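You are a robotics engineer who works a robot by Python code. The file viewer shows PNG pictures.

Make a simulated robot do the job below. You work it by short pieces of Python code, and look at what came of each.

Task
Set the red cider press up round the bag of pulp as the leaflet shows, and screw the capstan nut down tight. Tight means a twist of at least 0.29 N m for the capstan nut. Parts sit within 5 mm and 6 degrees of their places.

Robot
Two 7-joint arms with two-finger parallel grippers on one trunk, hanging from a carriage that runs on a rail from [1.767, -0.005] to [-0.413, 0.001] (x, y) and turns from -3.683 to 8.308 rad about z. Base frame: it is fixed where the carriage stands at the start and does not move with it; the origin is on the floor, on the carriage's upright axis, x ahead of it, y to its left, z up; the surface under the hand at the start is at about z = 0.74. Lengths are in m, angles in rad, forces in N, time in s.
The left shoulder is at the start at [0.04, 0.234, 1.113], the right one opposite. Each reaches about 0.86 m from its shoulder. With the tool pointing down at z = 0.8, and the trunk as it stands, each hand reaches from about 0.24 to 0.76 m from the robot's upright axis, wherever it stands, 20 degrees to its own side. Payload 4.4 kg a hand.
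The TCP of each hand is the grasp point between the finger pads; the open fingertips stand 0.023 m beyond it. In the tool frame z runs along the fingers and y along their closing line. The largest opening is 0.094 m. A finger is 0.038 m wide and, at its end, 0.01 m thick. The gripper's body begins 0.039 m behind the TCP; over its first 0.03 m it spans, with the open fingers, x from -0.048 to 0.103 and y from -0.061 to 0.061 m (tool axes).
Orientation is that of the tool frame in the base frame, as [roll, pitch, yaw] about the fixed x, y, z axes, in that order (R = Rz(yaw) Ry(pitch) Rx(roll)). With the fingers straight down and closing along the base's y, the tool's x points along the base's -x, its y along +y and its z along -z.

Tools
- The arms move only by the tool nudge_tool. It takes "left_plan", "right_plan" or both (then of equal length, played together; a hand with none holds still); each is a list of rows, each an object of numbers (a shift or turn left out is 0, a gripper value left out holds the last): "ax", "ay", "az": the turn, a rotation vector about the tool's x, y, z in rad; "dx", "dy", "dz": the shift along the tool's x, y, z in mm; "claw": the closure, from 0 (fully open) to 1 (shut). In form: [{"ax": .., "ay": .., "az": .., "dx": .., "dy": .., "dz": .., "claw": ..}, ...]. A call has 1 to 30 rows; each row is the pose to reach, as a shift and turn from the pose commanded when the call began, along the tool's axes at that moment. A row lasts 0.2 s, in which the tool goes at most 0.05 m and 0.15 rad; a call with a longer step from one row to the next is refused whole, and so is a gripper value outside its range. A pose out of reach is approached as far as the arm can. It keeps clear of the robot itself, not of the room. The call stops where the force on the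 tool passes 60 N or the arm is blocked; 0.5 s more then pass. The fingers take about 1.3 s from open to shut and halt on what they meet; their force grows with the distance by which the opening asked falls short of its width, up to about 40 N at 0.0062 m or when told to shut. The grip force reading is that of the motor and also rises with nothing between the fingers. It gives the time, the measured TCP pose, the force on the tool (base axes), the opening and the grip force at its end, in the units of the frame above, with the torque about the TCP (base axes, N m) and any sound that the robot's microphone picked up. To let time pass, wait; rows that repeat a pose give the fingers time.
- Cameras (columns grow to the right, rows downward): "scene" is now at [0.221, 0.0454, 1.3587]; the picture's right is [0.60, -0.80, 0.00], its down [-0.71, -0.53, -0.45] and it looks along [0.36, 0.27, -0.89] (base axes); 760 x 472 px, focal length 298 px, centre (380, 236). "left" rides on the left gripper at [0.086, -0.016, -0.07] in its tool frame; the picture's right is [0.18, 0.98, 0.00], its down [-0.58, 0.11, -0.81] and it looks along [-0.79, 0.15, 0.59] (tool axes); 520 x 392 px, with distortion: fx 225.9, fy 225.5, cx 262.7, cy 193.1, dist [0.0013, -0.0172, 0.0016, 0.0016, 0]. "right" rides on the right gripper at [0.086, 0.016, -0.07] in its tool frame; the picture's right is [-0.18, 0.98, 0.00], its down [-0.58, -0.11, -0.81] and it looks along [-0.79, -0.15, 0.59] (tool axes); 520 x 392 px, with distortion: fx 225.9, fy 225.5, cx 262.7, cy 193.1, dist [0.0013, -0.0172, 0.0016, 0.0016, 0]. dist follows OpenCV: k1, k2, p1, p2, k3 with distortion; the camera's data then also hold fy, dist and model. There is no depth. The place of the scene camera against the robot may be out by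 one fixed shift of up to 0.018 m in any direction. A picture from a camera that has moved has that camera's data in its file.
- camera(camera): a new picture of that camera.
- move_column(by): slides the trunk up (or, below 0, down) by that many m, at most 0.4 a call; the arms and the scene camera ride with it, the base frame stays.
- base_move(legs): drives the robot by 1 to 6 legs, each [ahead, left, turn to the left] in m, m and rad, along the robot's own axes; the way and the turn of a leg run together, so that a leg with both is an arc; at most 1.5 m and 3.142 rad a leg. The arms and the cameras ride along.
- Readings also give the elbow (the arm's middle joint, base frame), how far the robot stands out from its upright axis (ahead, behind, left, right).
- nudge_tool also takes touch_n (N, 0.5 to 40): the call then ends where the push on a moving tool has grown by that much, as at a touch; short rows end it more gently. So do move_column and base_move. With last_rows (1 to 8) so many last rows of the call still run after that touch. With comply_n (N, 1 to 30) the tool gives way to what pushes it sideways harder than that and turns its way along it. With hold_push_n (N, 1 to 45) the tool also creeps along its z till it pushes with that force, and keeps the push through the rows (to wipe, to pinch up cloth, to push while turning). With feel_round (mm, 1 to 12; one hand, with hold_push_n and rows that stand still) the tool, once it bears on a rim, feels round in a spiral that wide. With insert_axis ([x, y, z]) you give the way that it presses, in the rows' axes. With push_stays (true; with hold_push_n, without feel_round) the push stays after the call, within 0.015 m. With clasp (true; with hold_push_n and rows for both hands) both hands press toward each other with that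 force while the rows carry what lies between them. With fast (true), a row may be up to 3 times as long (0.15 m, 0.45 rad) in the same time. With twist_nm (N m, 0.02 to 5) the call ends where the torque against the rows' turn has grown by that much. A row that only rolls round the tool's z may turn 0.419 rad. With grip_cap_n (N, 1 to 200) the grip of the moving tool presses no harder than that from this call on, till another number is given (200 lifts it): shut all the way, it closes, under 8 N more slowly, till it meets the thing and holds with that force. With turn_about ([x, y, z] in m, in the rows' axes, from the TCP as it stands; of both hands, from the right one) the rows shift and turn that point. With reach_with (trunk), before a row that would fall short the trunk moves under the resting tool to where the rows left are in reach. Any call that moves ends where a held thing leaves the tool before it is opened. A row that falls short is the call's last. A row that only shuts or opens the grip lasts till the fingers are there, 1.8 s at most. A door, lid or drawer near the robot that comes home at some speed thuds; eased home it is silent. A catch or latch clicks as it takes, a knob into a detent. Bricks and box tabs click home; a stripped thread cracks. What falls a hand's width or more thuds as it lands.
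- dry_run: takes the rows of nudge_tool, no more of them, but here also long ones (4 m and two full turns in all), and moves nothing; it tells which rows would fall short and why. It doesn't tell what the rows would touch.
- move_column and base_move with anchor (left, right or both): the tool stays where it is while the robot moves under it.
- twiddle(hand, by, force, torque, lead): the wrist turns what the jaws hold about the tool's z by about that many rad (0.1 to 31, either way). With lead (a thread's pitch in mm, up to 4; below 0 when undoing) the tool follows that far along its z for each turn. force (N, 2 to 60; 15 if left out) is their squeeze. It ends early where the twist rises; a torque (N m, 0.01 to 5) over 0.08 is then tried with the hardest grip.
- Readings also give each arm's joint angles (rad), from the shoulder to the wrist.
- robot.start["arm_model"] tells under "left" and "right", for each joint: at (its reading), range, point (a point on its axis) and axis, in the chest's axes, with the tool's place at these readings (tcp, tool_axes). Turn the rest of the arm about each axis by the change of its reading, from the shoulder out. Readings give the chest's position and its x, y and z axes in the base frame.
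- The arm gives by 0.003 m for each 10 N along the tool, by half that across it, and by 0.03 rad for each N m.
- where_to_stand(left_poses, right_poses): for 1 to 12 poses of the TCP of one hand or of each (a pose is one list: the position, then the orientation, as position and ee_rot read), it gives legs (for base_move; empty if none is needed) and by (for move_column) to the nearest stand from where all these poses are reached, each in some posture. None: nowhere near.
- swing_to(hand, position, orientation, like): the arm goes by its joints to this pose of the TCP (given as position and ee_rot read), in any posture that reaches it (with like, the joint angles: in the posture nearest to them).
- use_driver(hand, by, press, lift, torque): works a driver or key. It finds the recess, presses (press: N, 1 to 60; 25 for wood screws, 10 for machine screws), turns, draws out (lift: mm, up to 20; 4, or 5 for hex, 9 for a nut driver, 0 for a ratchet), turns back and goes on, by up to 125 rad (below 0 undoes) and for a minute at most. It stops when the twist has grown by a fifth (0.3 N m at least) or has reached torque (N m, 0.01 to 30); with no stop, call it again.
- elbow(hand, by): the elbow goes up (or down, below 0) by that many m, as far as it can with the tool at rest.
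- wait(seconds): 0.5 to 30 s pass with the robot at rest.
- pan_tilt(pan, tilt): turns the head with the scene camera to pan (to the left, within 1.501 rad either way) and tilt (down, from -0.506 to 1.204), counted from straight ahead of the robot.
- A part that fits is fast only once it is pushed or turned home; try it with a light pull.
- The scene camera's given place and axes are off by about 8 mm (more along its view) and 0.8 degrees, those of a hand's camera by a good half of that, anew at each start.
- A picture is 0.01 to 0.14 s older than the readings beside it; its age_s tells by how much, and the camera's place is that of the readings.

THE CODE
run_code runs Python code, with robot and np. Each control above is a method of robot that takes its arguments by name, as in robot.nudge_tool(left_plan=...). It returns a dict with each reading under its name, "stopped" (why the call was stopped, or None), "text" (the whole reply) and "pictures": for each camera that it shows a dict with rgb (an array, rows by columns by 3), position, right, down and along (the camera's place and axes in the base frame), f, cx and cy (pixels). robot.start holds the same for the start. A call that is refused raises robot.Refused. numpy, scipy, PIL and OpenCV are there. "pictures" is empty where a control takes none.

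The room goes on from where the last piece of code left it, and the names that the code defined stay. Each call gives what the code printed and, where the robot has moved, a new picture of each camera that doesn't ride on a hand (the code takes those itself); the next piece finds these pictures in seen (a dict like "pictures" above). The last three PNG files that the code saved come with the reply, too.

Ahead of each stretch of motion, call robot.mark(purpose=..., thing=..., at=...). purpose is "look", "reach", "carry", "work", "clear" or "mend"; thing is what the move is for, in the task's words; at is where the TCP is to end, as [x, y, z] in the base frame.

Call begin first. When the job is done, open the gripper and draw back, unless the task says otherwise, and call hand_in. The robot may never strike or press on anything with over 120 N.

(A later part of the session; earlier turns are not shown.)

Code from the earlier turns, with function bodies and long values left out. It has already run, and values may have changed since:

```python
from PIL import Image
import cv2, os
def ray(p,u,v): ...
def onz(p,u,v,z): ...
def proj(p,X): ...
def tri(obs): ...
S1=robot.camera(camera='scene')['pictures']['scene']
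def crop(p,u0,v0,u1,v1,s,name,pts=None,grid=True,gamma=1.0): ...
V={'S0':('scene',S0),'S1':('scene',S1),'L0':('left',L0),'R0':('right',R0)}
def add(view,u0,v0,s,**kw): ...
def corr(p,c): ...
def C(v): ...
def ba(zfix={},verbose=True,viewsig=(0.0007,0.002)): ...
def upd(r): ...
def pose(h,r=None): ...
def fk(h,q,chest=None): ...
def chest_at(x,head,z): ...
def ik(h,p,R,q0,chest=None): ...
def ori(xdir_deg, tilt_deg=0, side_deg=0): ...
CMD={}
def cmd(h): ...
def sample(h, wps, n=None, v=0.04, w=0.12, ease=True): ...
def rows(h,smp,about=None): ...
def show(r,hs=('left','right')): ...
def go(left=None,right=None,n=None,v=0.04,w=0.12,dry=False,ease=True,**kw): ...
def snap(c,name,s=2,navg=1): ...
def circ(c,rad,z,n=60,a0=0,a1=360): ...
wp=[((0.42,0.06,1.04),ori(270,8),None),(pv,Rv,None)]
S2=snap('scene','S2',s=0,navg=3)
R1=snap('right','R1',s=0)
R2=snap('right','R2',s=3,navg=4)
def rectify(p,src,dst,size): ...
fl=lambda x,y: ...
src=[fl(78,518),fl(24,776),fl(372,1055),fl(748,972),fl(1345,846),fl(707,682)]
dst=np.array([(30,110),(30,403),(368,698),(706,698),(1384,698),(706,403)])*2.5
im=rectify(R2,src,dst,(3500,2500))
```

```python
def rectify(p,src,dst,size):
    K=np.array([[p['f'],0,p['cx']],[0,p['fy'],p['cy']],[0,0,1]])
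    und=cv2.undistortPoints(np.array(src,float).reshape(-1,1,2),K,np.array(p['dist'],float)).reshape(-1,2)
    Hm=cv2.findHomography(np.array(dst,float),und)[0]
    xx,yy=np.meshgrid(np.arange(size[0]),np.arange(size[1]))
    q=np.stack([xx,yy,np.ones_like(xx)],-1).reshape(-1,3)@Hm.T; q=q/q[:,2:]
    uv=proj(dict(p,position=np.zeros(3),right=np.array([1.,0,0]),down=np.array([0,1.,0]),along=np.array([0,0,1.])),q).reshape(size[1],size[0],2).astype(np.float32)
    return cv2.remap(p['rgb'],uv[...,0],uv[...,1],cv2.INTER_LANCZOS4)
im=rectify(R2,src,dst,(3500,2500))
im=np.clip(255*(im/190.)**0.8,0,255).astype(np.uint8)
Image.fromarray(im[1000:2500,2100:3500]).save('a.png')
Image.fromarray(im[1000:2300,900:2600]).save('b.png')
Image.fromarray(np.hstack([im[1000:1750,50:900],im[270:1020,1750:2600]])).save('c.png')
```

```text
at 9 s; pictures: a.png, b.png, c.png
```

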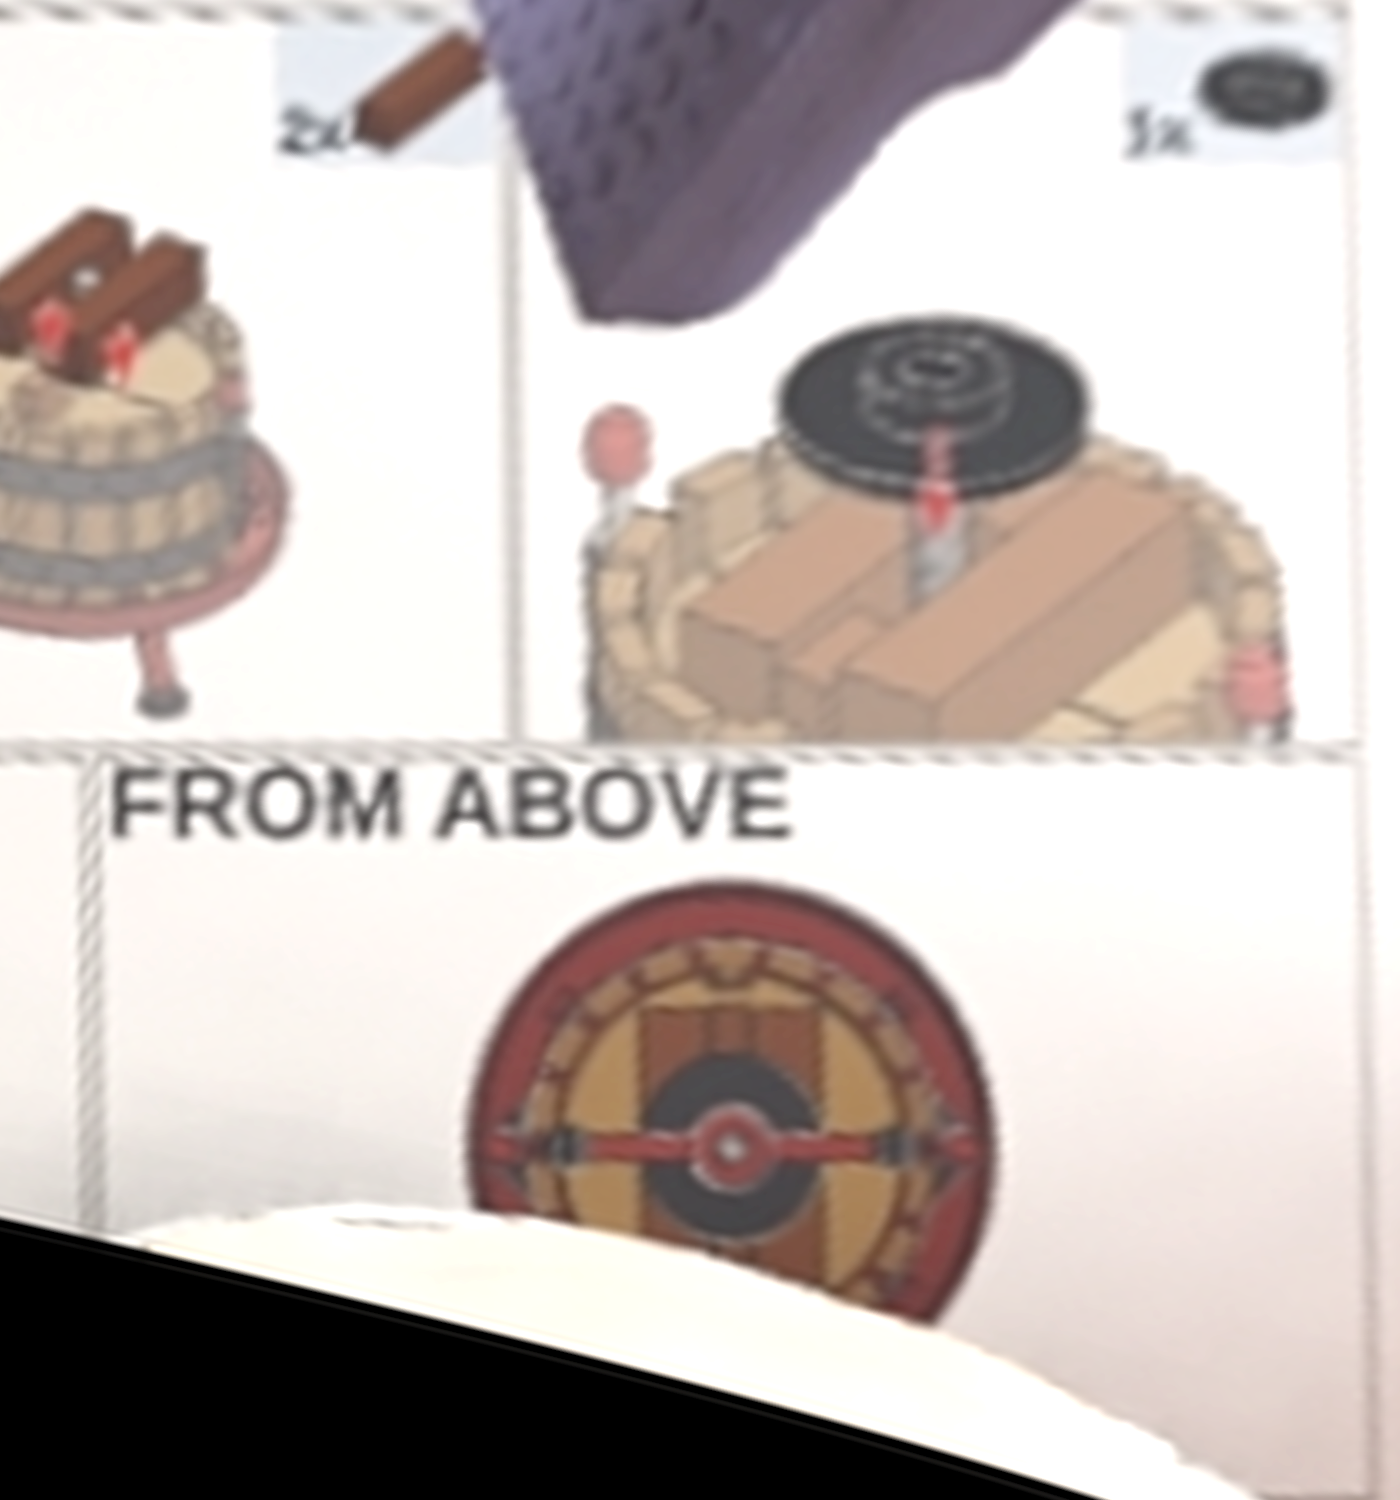

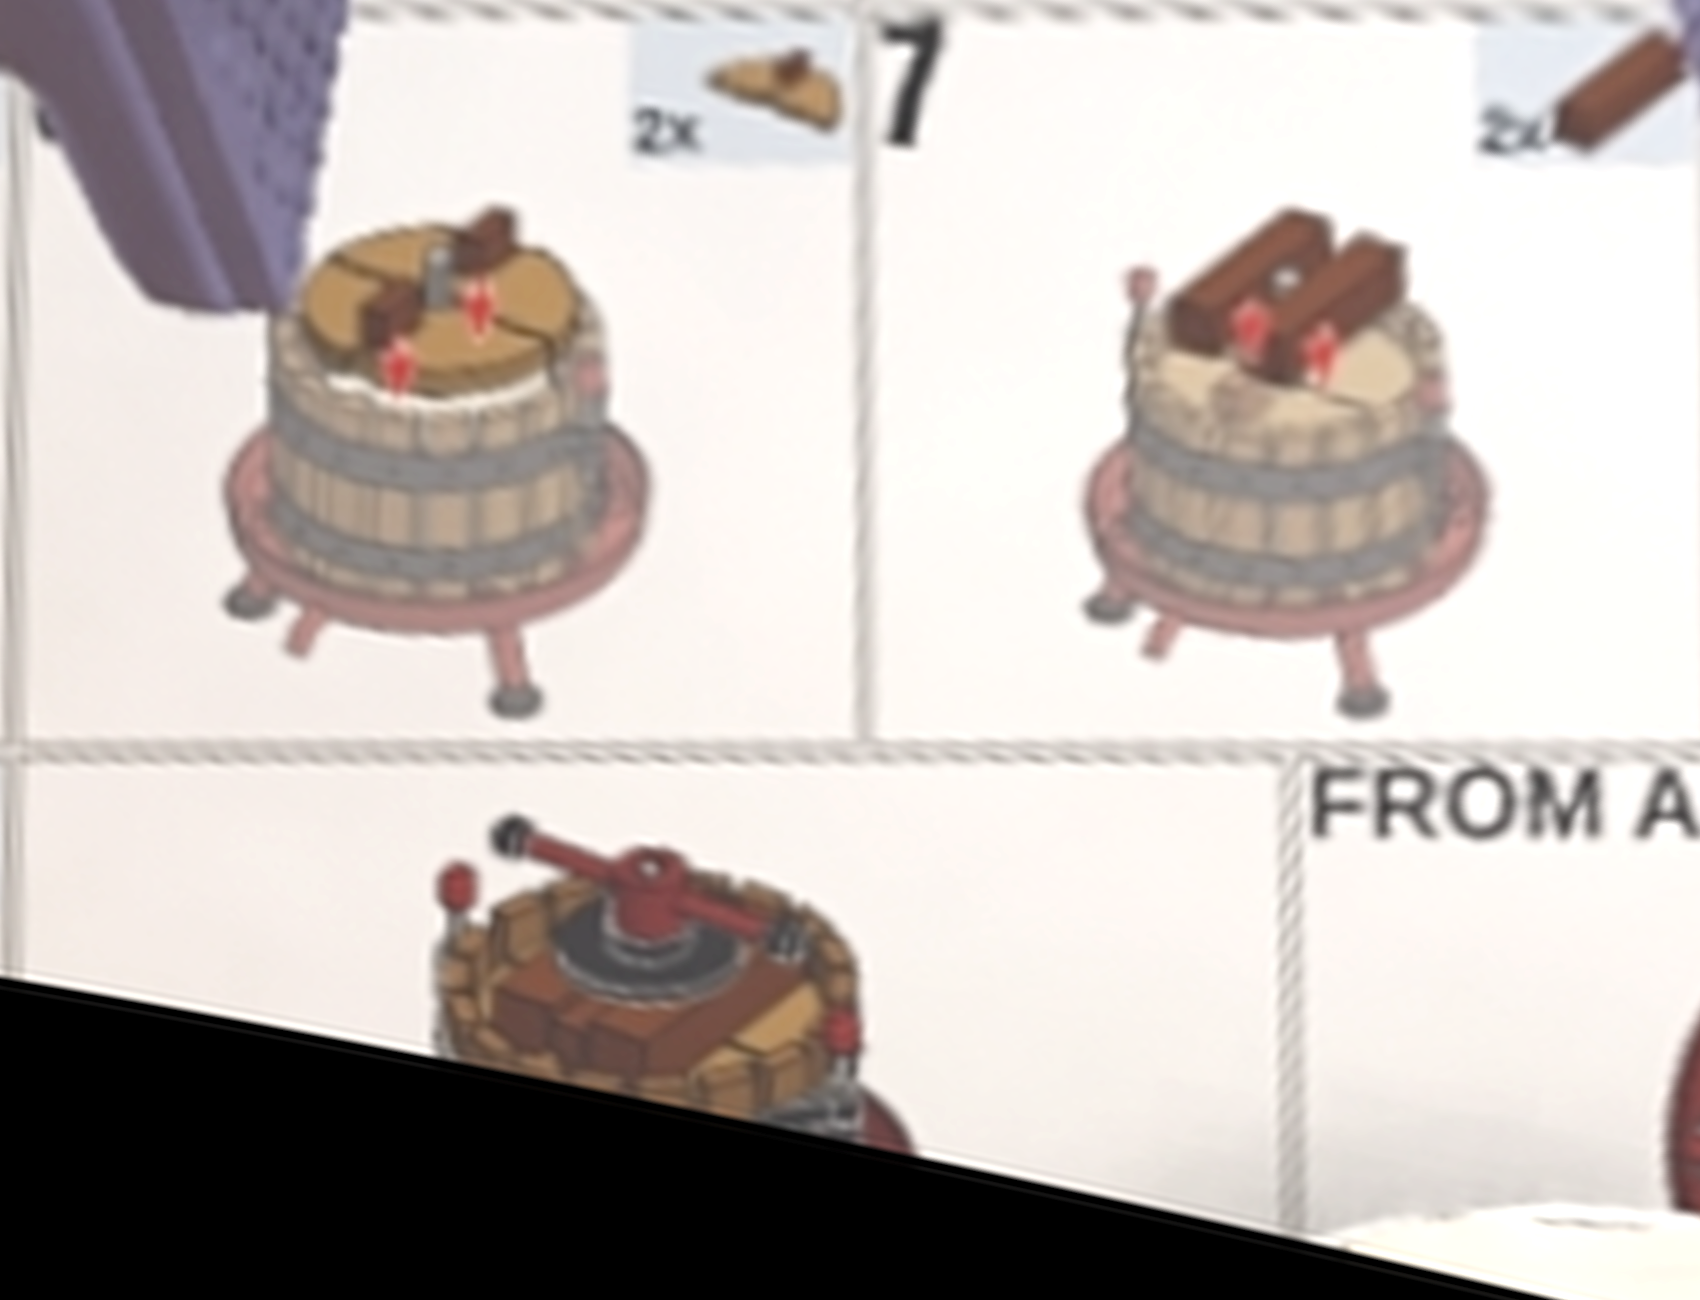

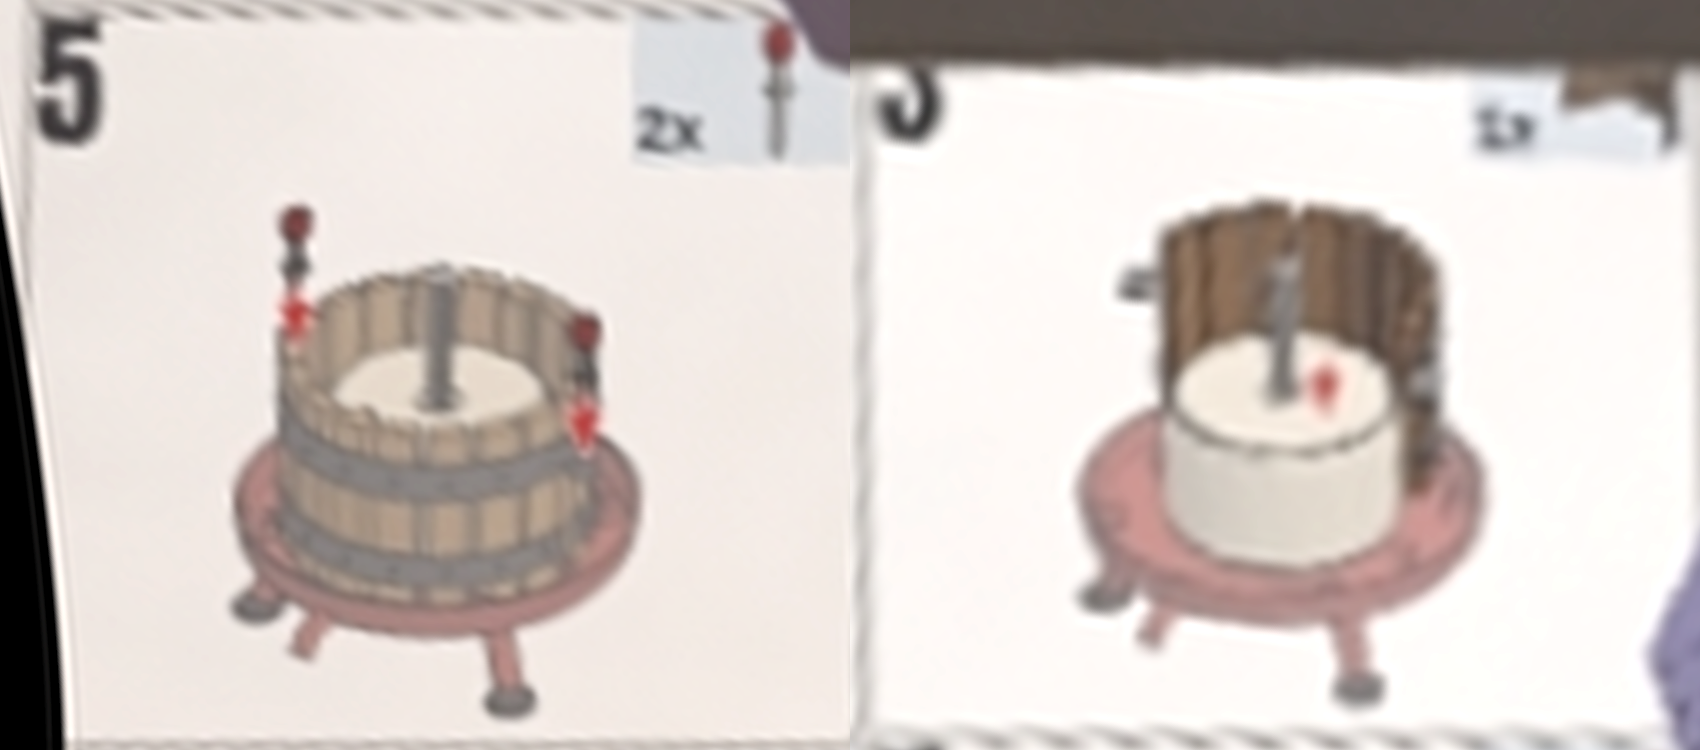

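```python
robot.mark(purpose="reach",thing="bag of pulp",at=[0.436,0.02,0.82])
r=upd(robot.base_move(legs=[[0.12,0.0,0.21]])); show(r); CMD.clear()
r=upd(robot.pan_tilt(pan=0.6,tilt=1.204))
S3=snap('scene','S3',s=2,navg=3)
L1=snap('left','L1',s=2,navg=3)
R3=snap('right','R3',s=2,navg=3)
```

```text
t 11.1 stopped: None | chest [0.1207, -0.0004, 1.2337] [0.1183, 0.0001, 0.203]
  left [0.4073 0.545  1.0824] xdir -168.2 z [-0.001  0.001 -1.   ] F [-0.4, 0.5, 0.6] T [0.0, -0.01, 0.01] gap 0.094 0.0 
     q [0.962, 1.496, -0.895, 2.025, 1.562, -1.649, 0.515] elb [0.0896, 0.6126, 1.2193]
  right [0.461  0.1285 0.9381] xdir 11.7 z [-0.492 -0.102 -0.865] F [0.2, 0.6, -0.1] T [0.01, -0.03, -0.02] gap 0.0938 0.0 
     q [1.178, 0.168, -1.539, 1.663, 1.705, -1.613, -1.642] elb [0.5506, -0.1805, 1.0925]
at 13 s; pictures: scene, S3.png, L1.png, R3.png
```

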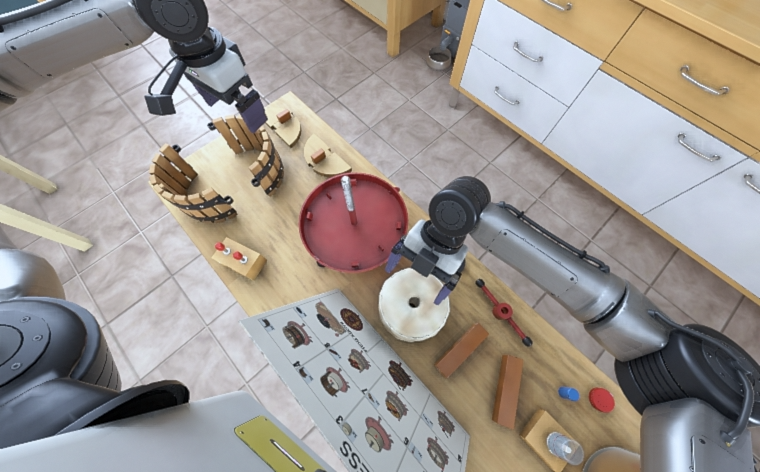

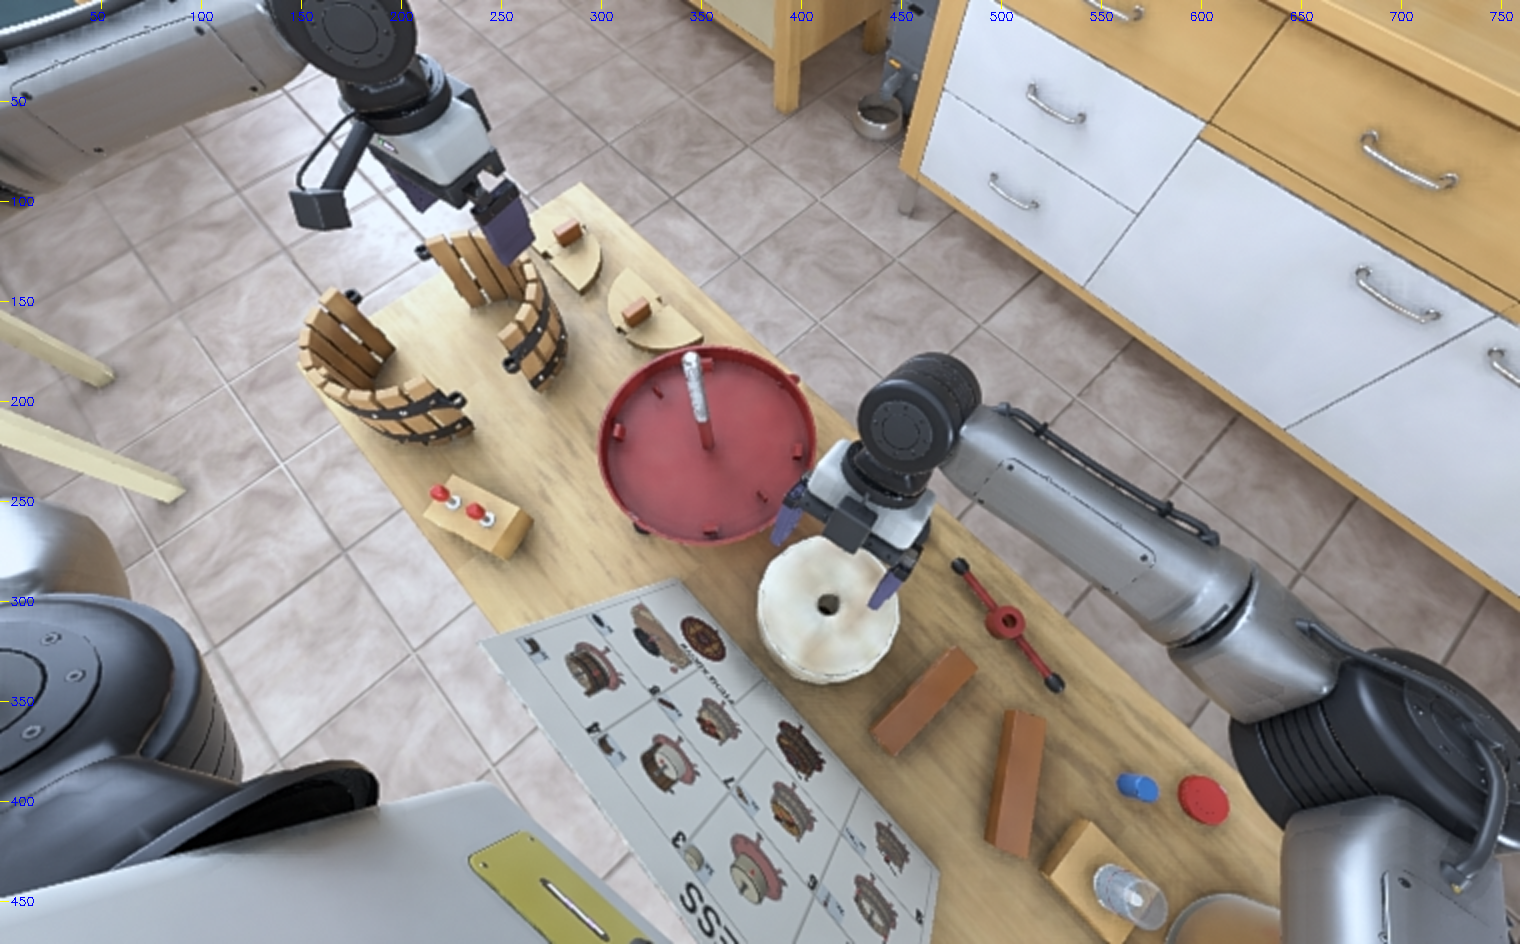

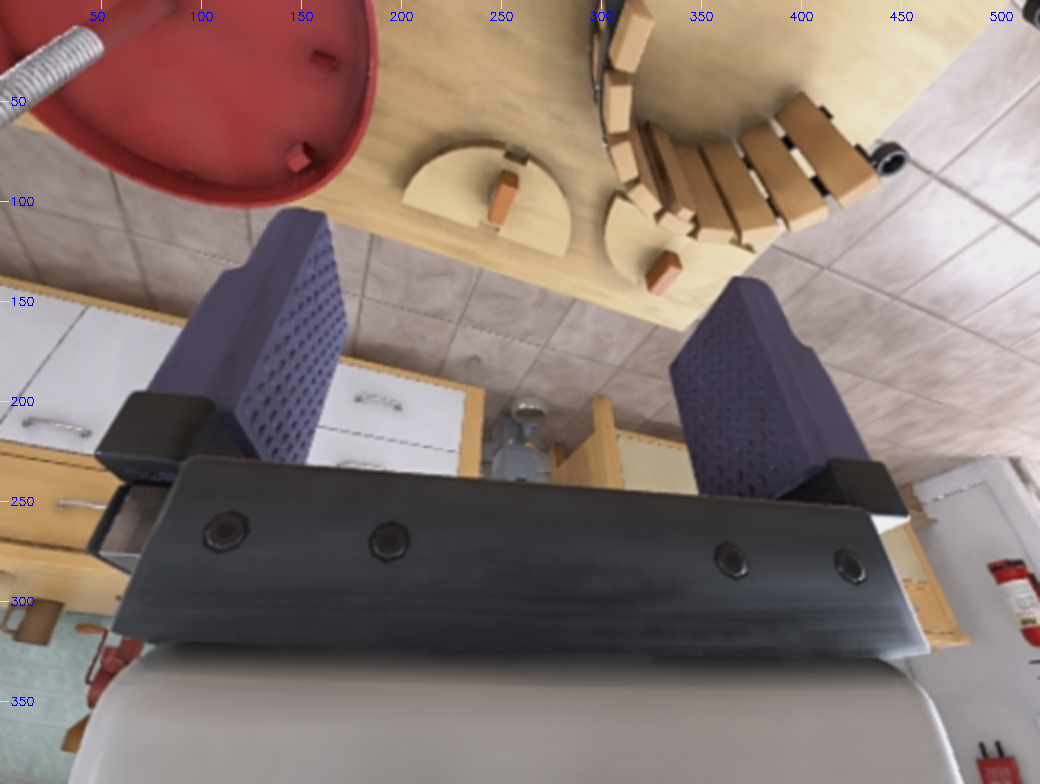

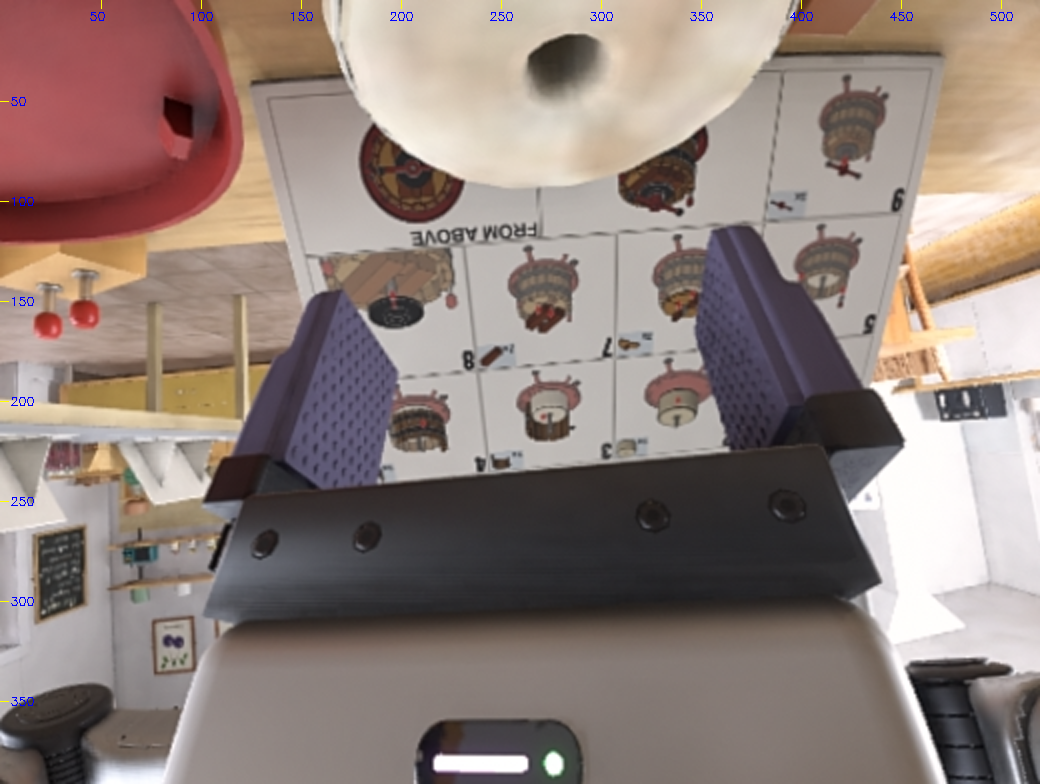

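```python
robot.mark(purpose="reach",thing="bag of pulp",at=[0.45,0.195,0.82])
wl=[((0.437,0.405,1.078),ori(132,2),None)]
wr=[((0.45,0.05,0.925),ori(-52,14),None)]
r=go(left=wl,right=wr,w=0.135)
L2=snap('left','L2',s=3,navg=3)
R4=snap('right','R4',s=3,navg=3)
S4=snap('scene','S4',s=0,navg=3)
```

```text
t 15.3 stopped: None | chest [0.1213, -0.0008, 1.2344] [0.1186, 0.0001, 0.203]
  left [0.4367 0.4038 1.0785] xdir 131.9 z [ 0.022 -0.026 -0.999] F [-0.1, 0.4, -1.3] T [0.02, 0.01, -0.03] gap 0.094 0.0 
     q [1.009, 1.216, -0.895, 2.241, 1.515, -1.763, -0.091] elb [0.1787, 0.6063, 1.1673]
  right [0.4499 0.0489 0.9254] xdir -52.0 z [-0.154  0.193 -0.969] F [0.5, 0.4, 0.4] T [0.01, 0.06, 0.01] gap 0.0938 0.1 
     q [1.101, 0.483, -1.555, 2.154, 1.206, -1.396, -0.38] elb [0.541, -0.3005, 1.0788]
   ["left joints allow a turn about the tool's z of: [2.793, -2.967]", "right joints allow a turn about the tool's z of: [3.665, -2.793]"]
at 15 s; pictures: scene, L2.png, R4.png
```

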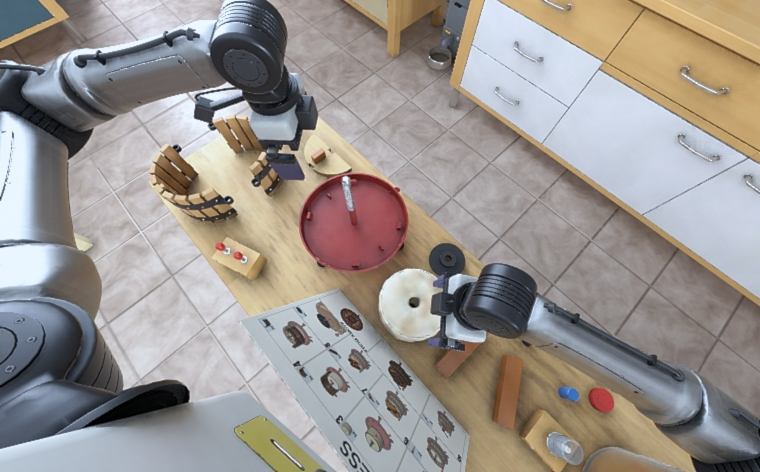

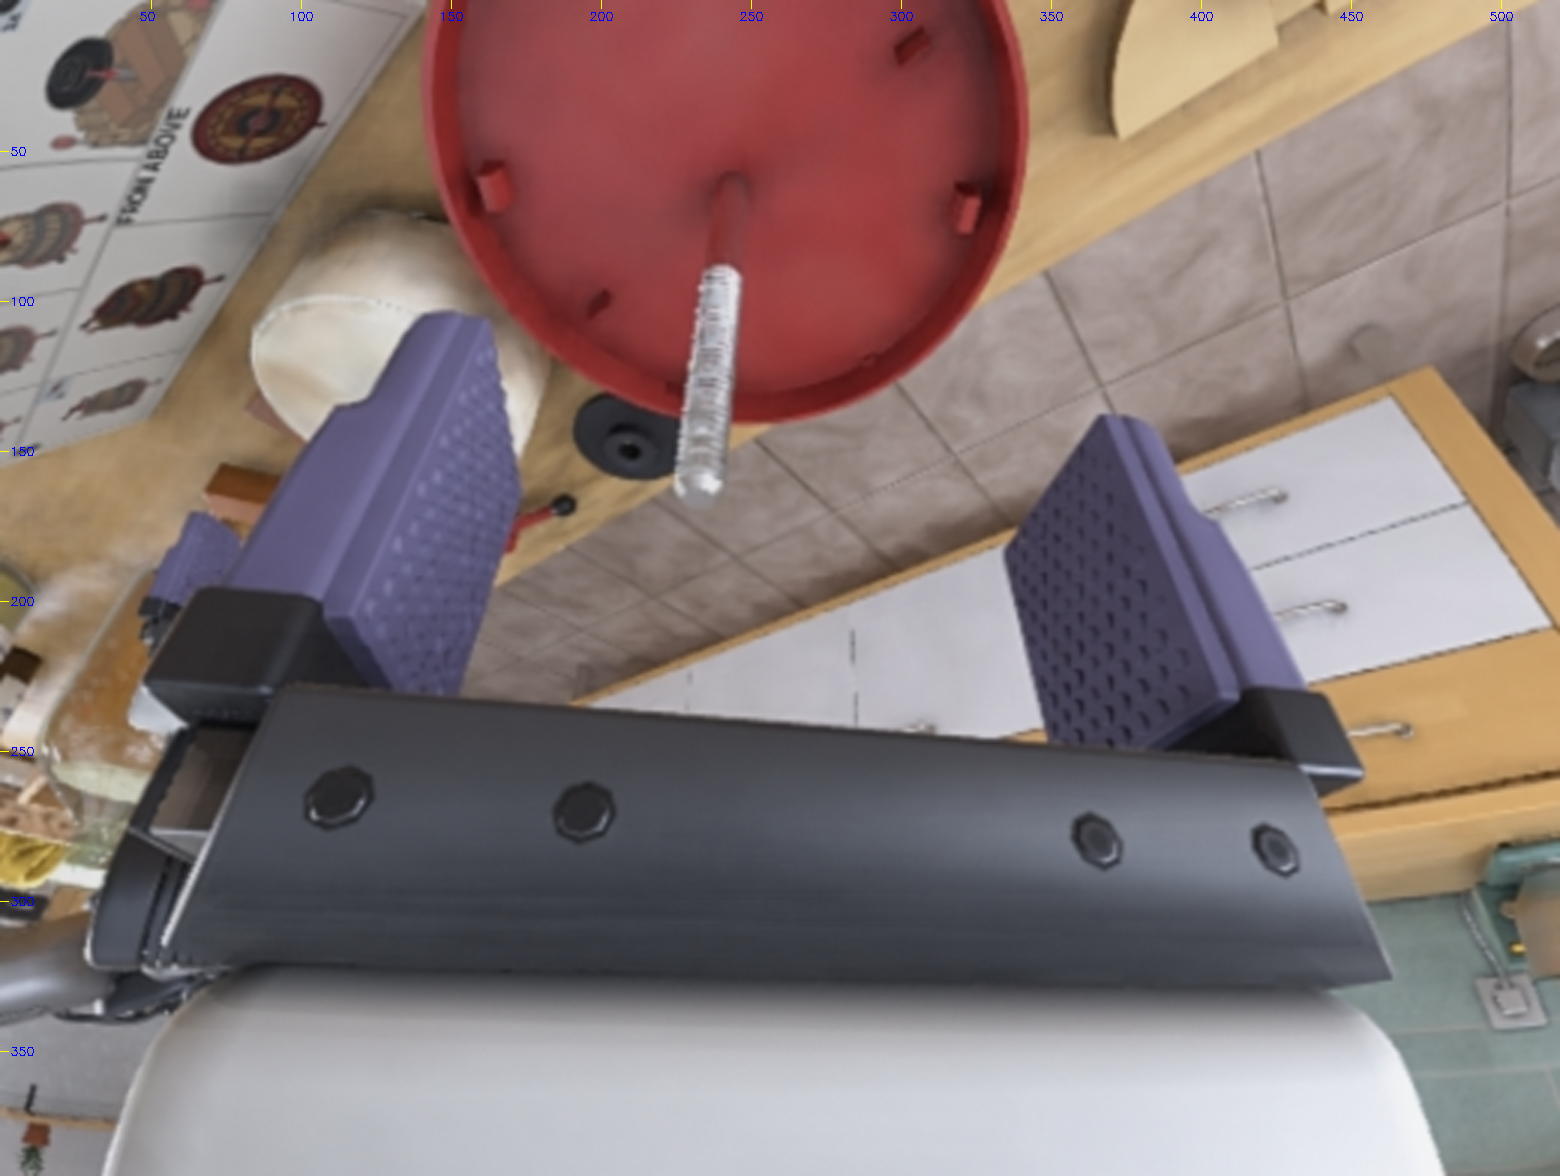

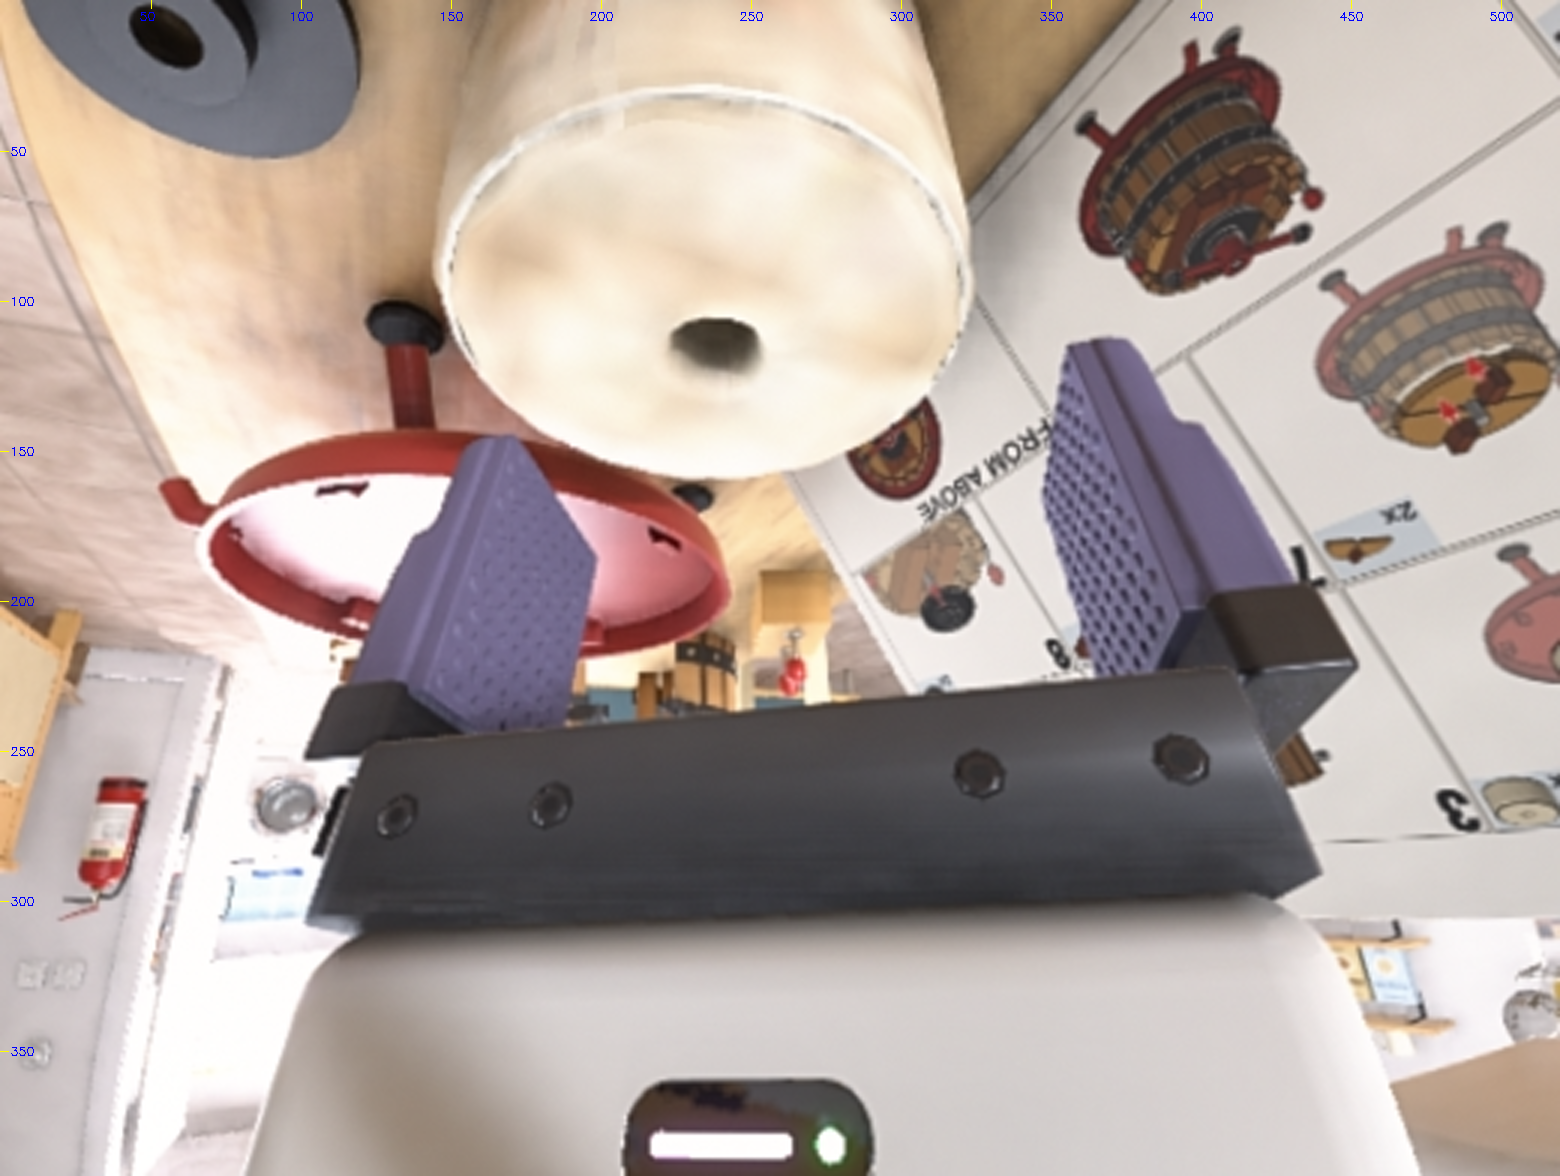

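```python
for n in ['L1','L2','R1','R2','R3','R4']:
    c,p=V[n]; t,R=p['tool']
    print(n,R.inv().apply(p['position']-t),R.inv().apply(p['along']),R.inv().apply(p['right']))
crop(L2,130,0,350,190,6,'a.png',gamma=0.8)
crop(L2,30,90,480,340,3,'b.png',gamma=0.7)
crop(R4,80,90,480,330,3,'c.png',gamma=0.7)
print(os.listdir('pics'))
```

```text
L1 [ 0.0854 -0.0138 -0.0683] [-0.7932  0.1477  0.5906] [0.184  0.983  0.0014]
L2 [ 0.0875 -0.0153 -0.0686] [-0.7918  0.1503  0.592 ] [ 0.1862  0.9825 -0.0004]
R1 [ 0.0848  0.0146 -0.0697] [-0.7927 -0.1447  0.5921] [-0.1807  0.9835 -0.0016]
R2 [ 0.0874  0.0159 -0.0708] [-0.7925 -0.1522  0.5906] [-0.1863  0.9825  0.0032]
R3 [ 0.0859  0.0157 -0.0717] [-0.7922 -0.1459  0.5926] [-0.1826  0.9832 -0.0022]
R4 [ 0.0859  0.0142 -0.0693] [-0.7919 -0.1486  0.5922] [-0.1851  0.9827 -0.001 ]
['001_scene.png', '032_left.json', '004_right.png', '046_scene.json', '043_right.json', '019_scene.json', '047_scene.json', '009_scene.png', '004_right.json', '000_scene.png', '034_left.json', '013_scene.png', '017_scene.json', '031_scene.json', '010_scene.png', '044_right.png', '000_left.json', '011_scene.png', '006_scene.png', '029_scene.png', '000_left.png', '003_left.json', '009_scene.json', '002_scene.png', '030_scene.json', '007_scene.png', '022_right.png', '011_scene.json', '047_scene.png', '000_scene.json', '035_right.png', '023_right.png', '049_scene.json', '048_scene.png', '026_scene.png', '016_scene.png', '037_right.png', '013_scene.json', '016_scene.json', '026_scene.json', '035_right.json', '036_right.png', '000_right.png', '032_left.png', '017_scene.png', '040_left.png', '046_scene.png', '020_right.json', '042_left.png', '041_left.json', '034_left.png', '038_scene.png', '024_right.png', '049_scene.png', '006_scene.json', '044_right.json', '045_right.json',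 '040_left.json', '048_scene.json', '030_scene.png', '033_left.png', '007_scene.json', '018_scene.json', '018_scene.png', '042_left.json', '025_right.json', '008_scene.png', '036_right.json', '041_left.png', '023_right.json', '043_right.png', '033_left.json', '037_right.json', '029_scene.json', '038_scene.json', '010_scene.json', '002_scene.json', '012_scene.png', '031_scene.png', '024_right.json', '008_scene.json', '022_right.json', '003_left.png', '020_right.png', '001_scene.json', '025_right.png', '000_right.json', '019_scene.png', '012_scene.json', '045_right.png']
at 15 s; pictures: a.png, b.png, c.png
```

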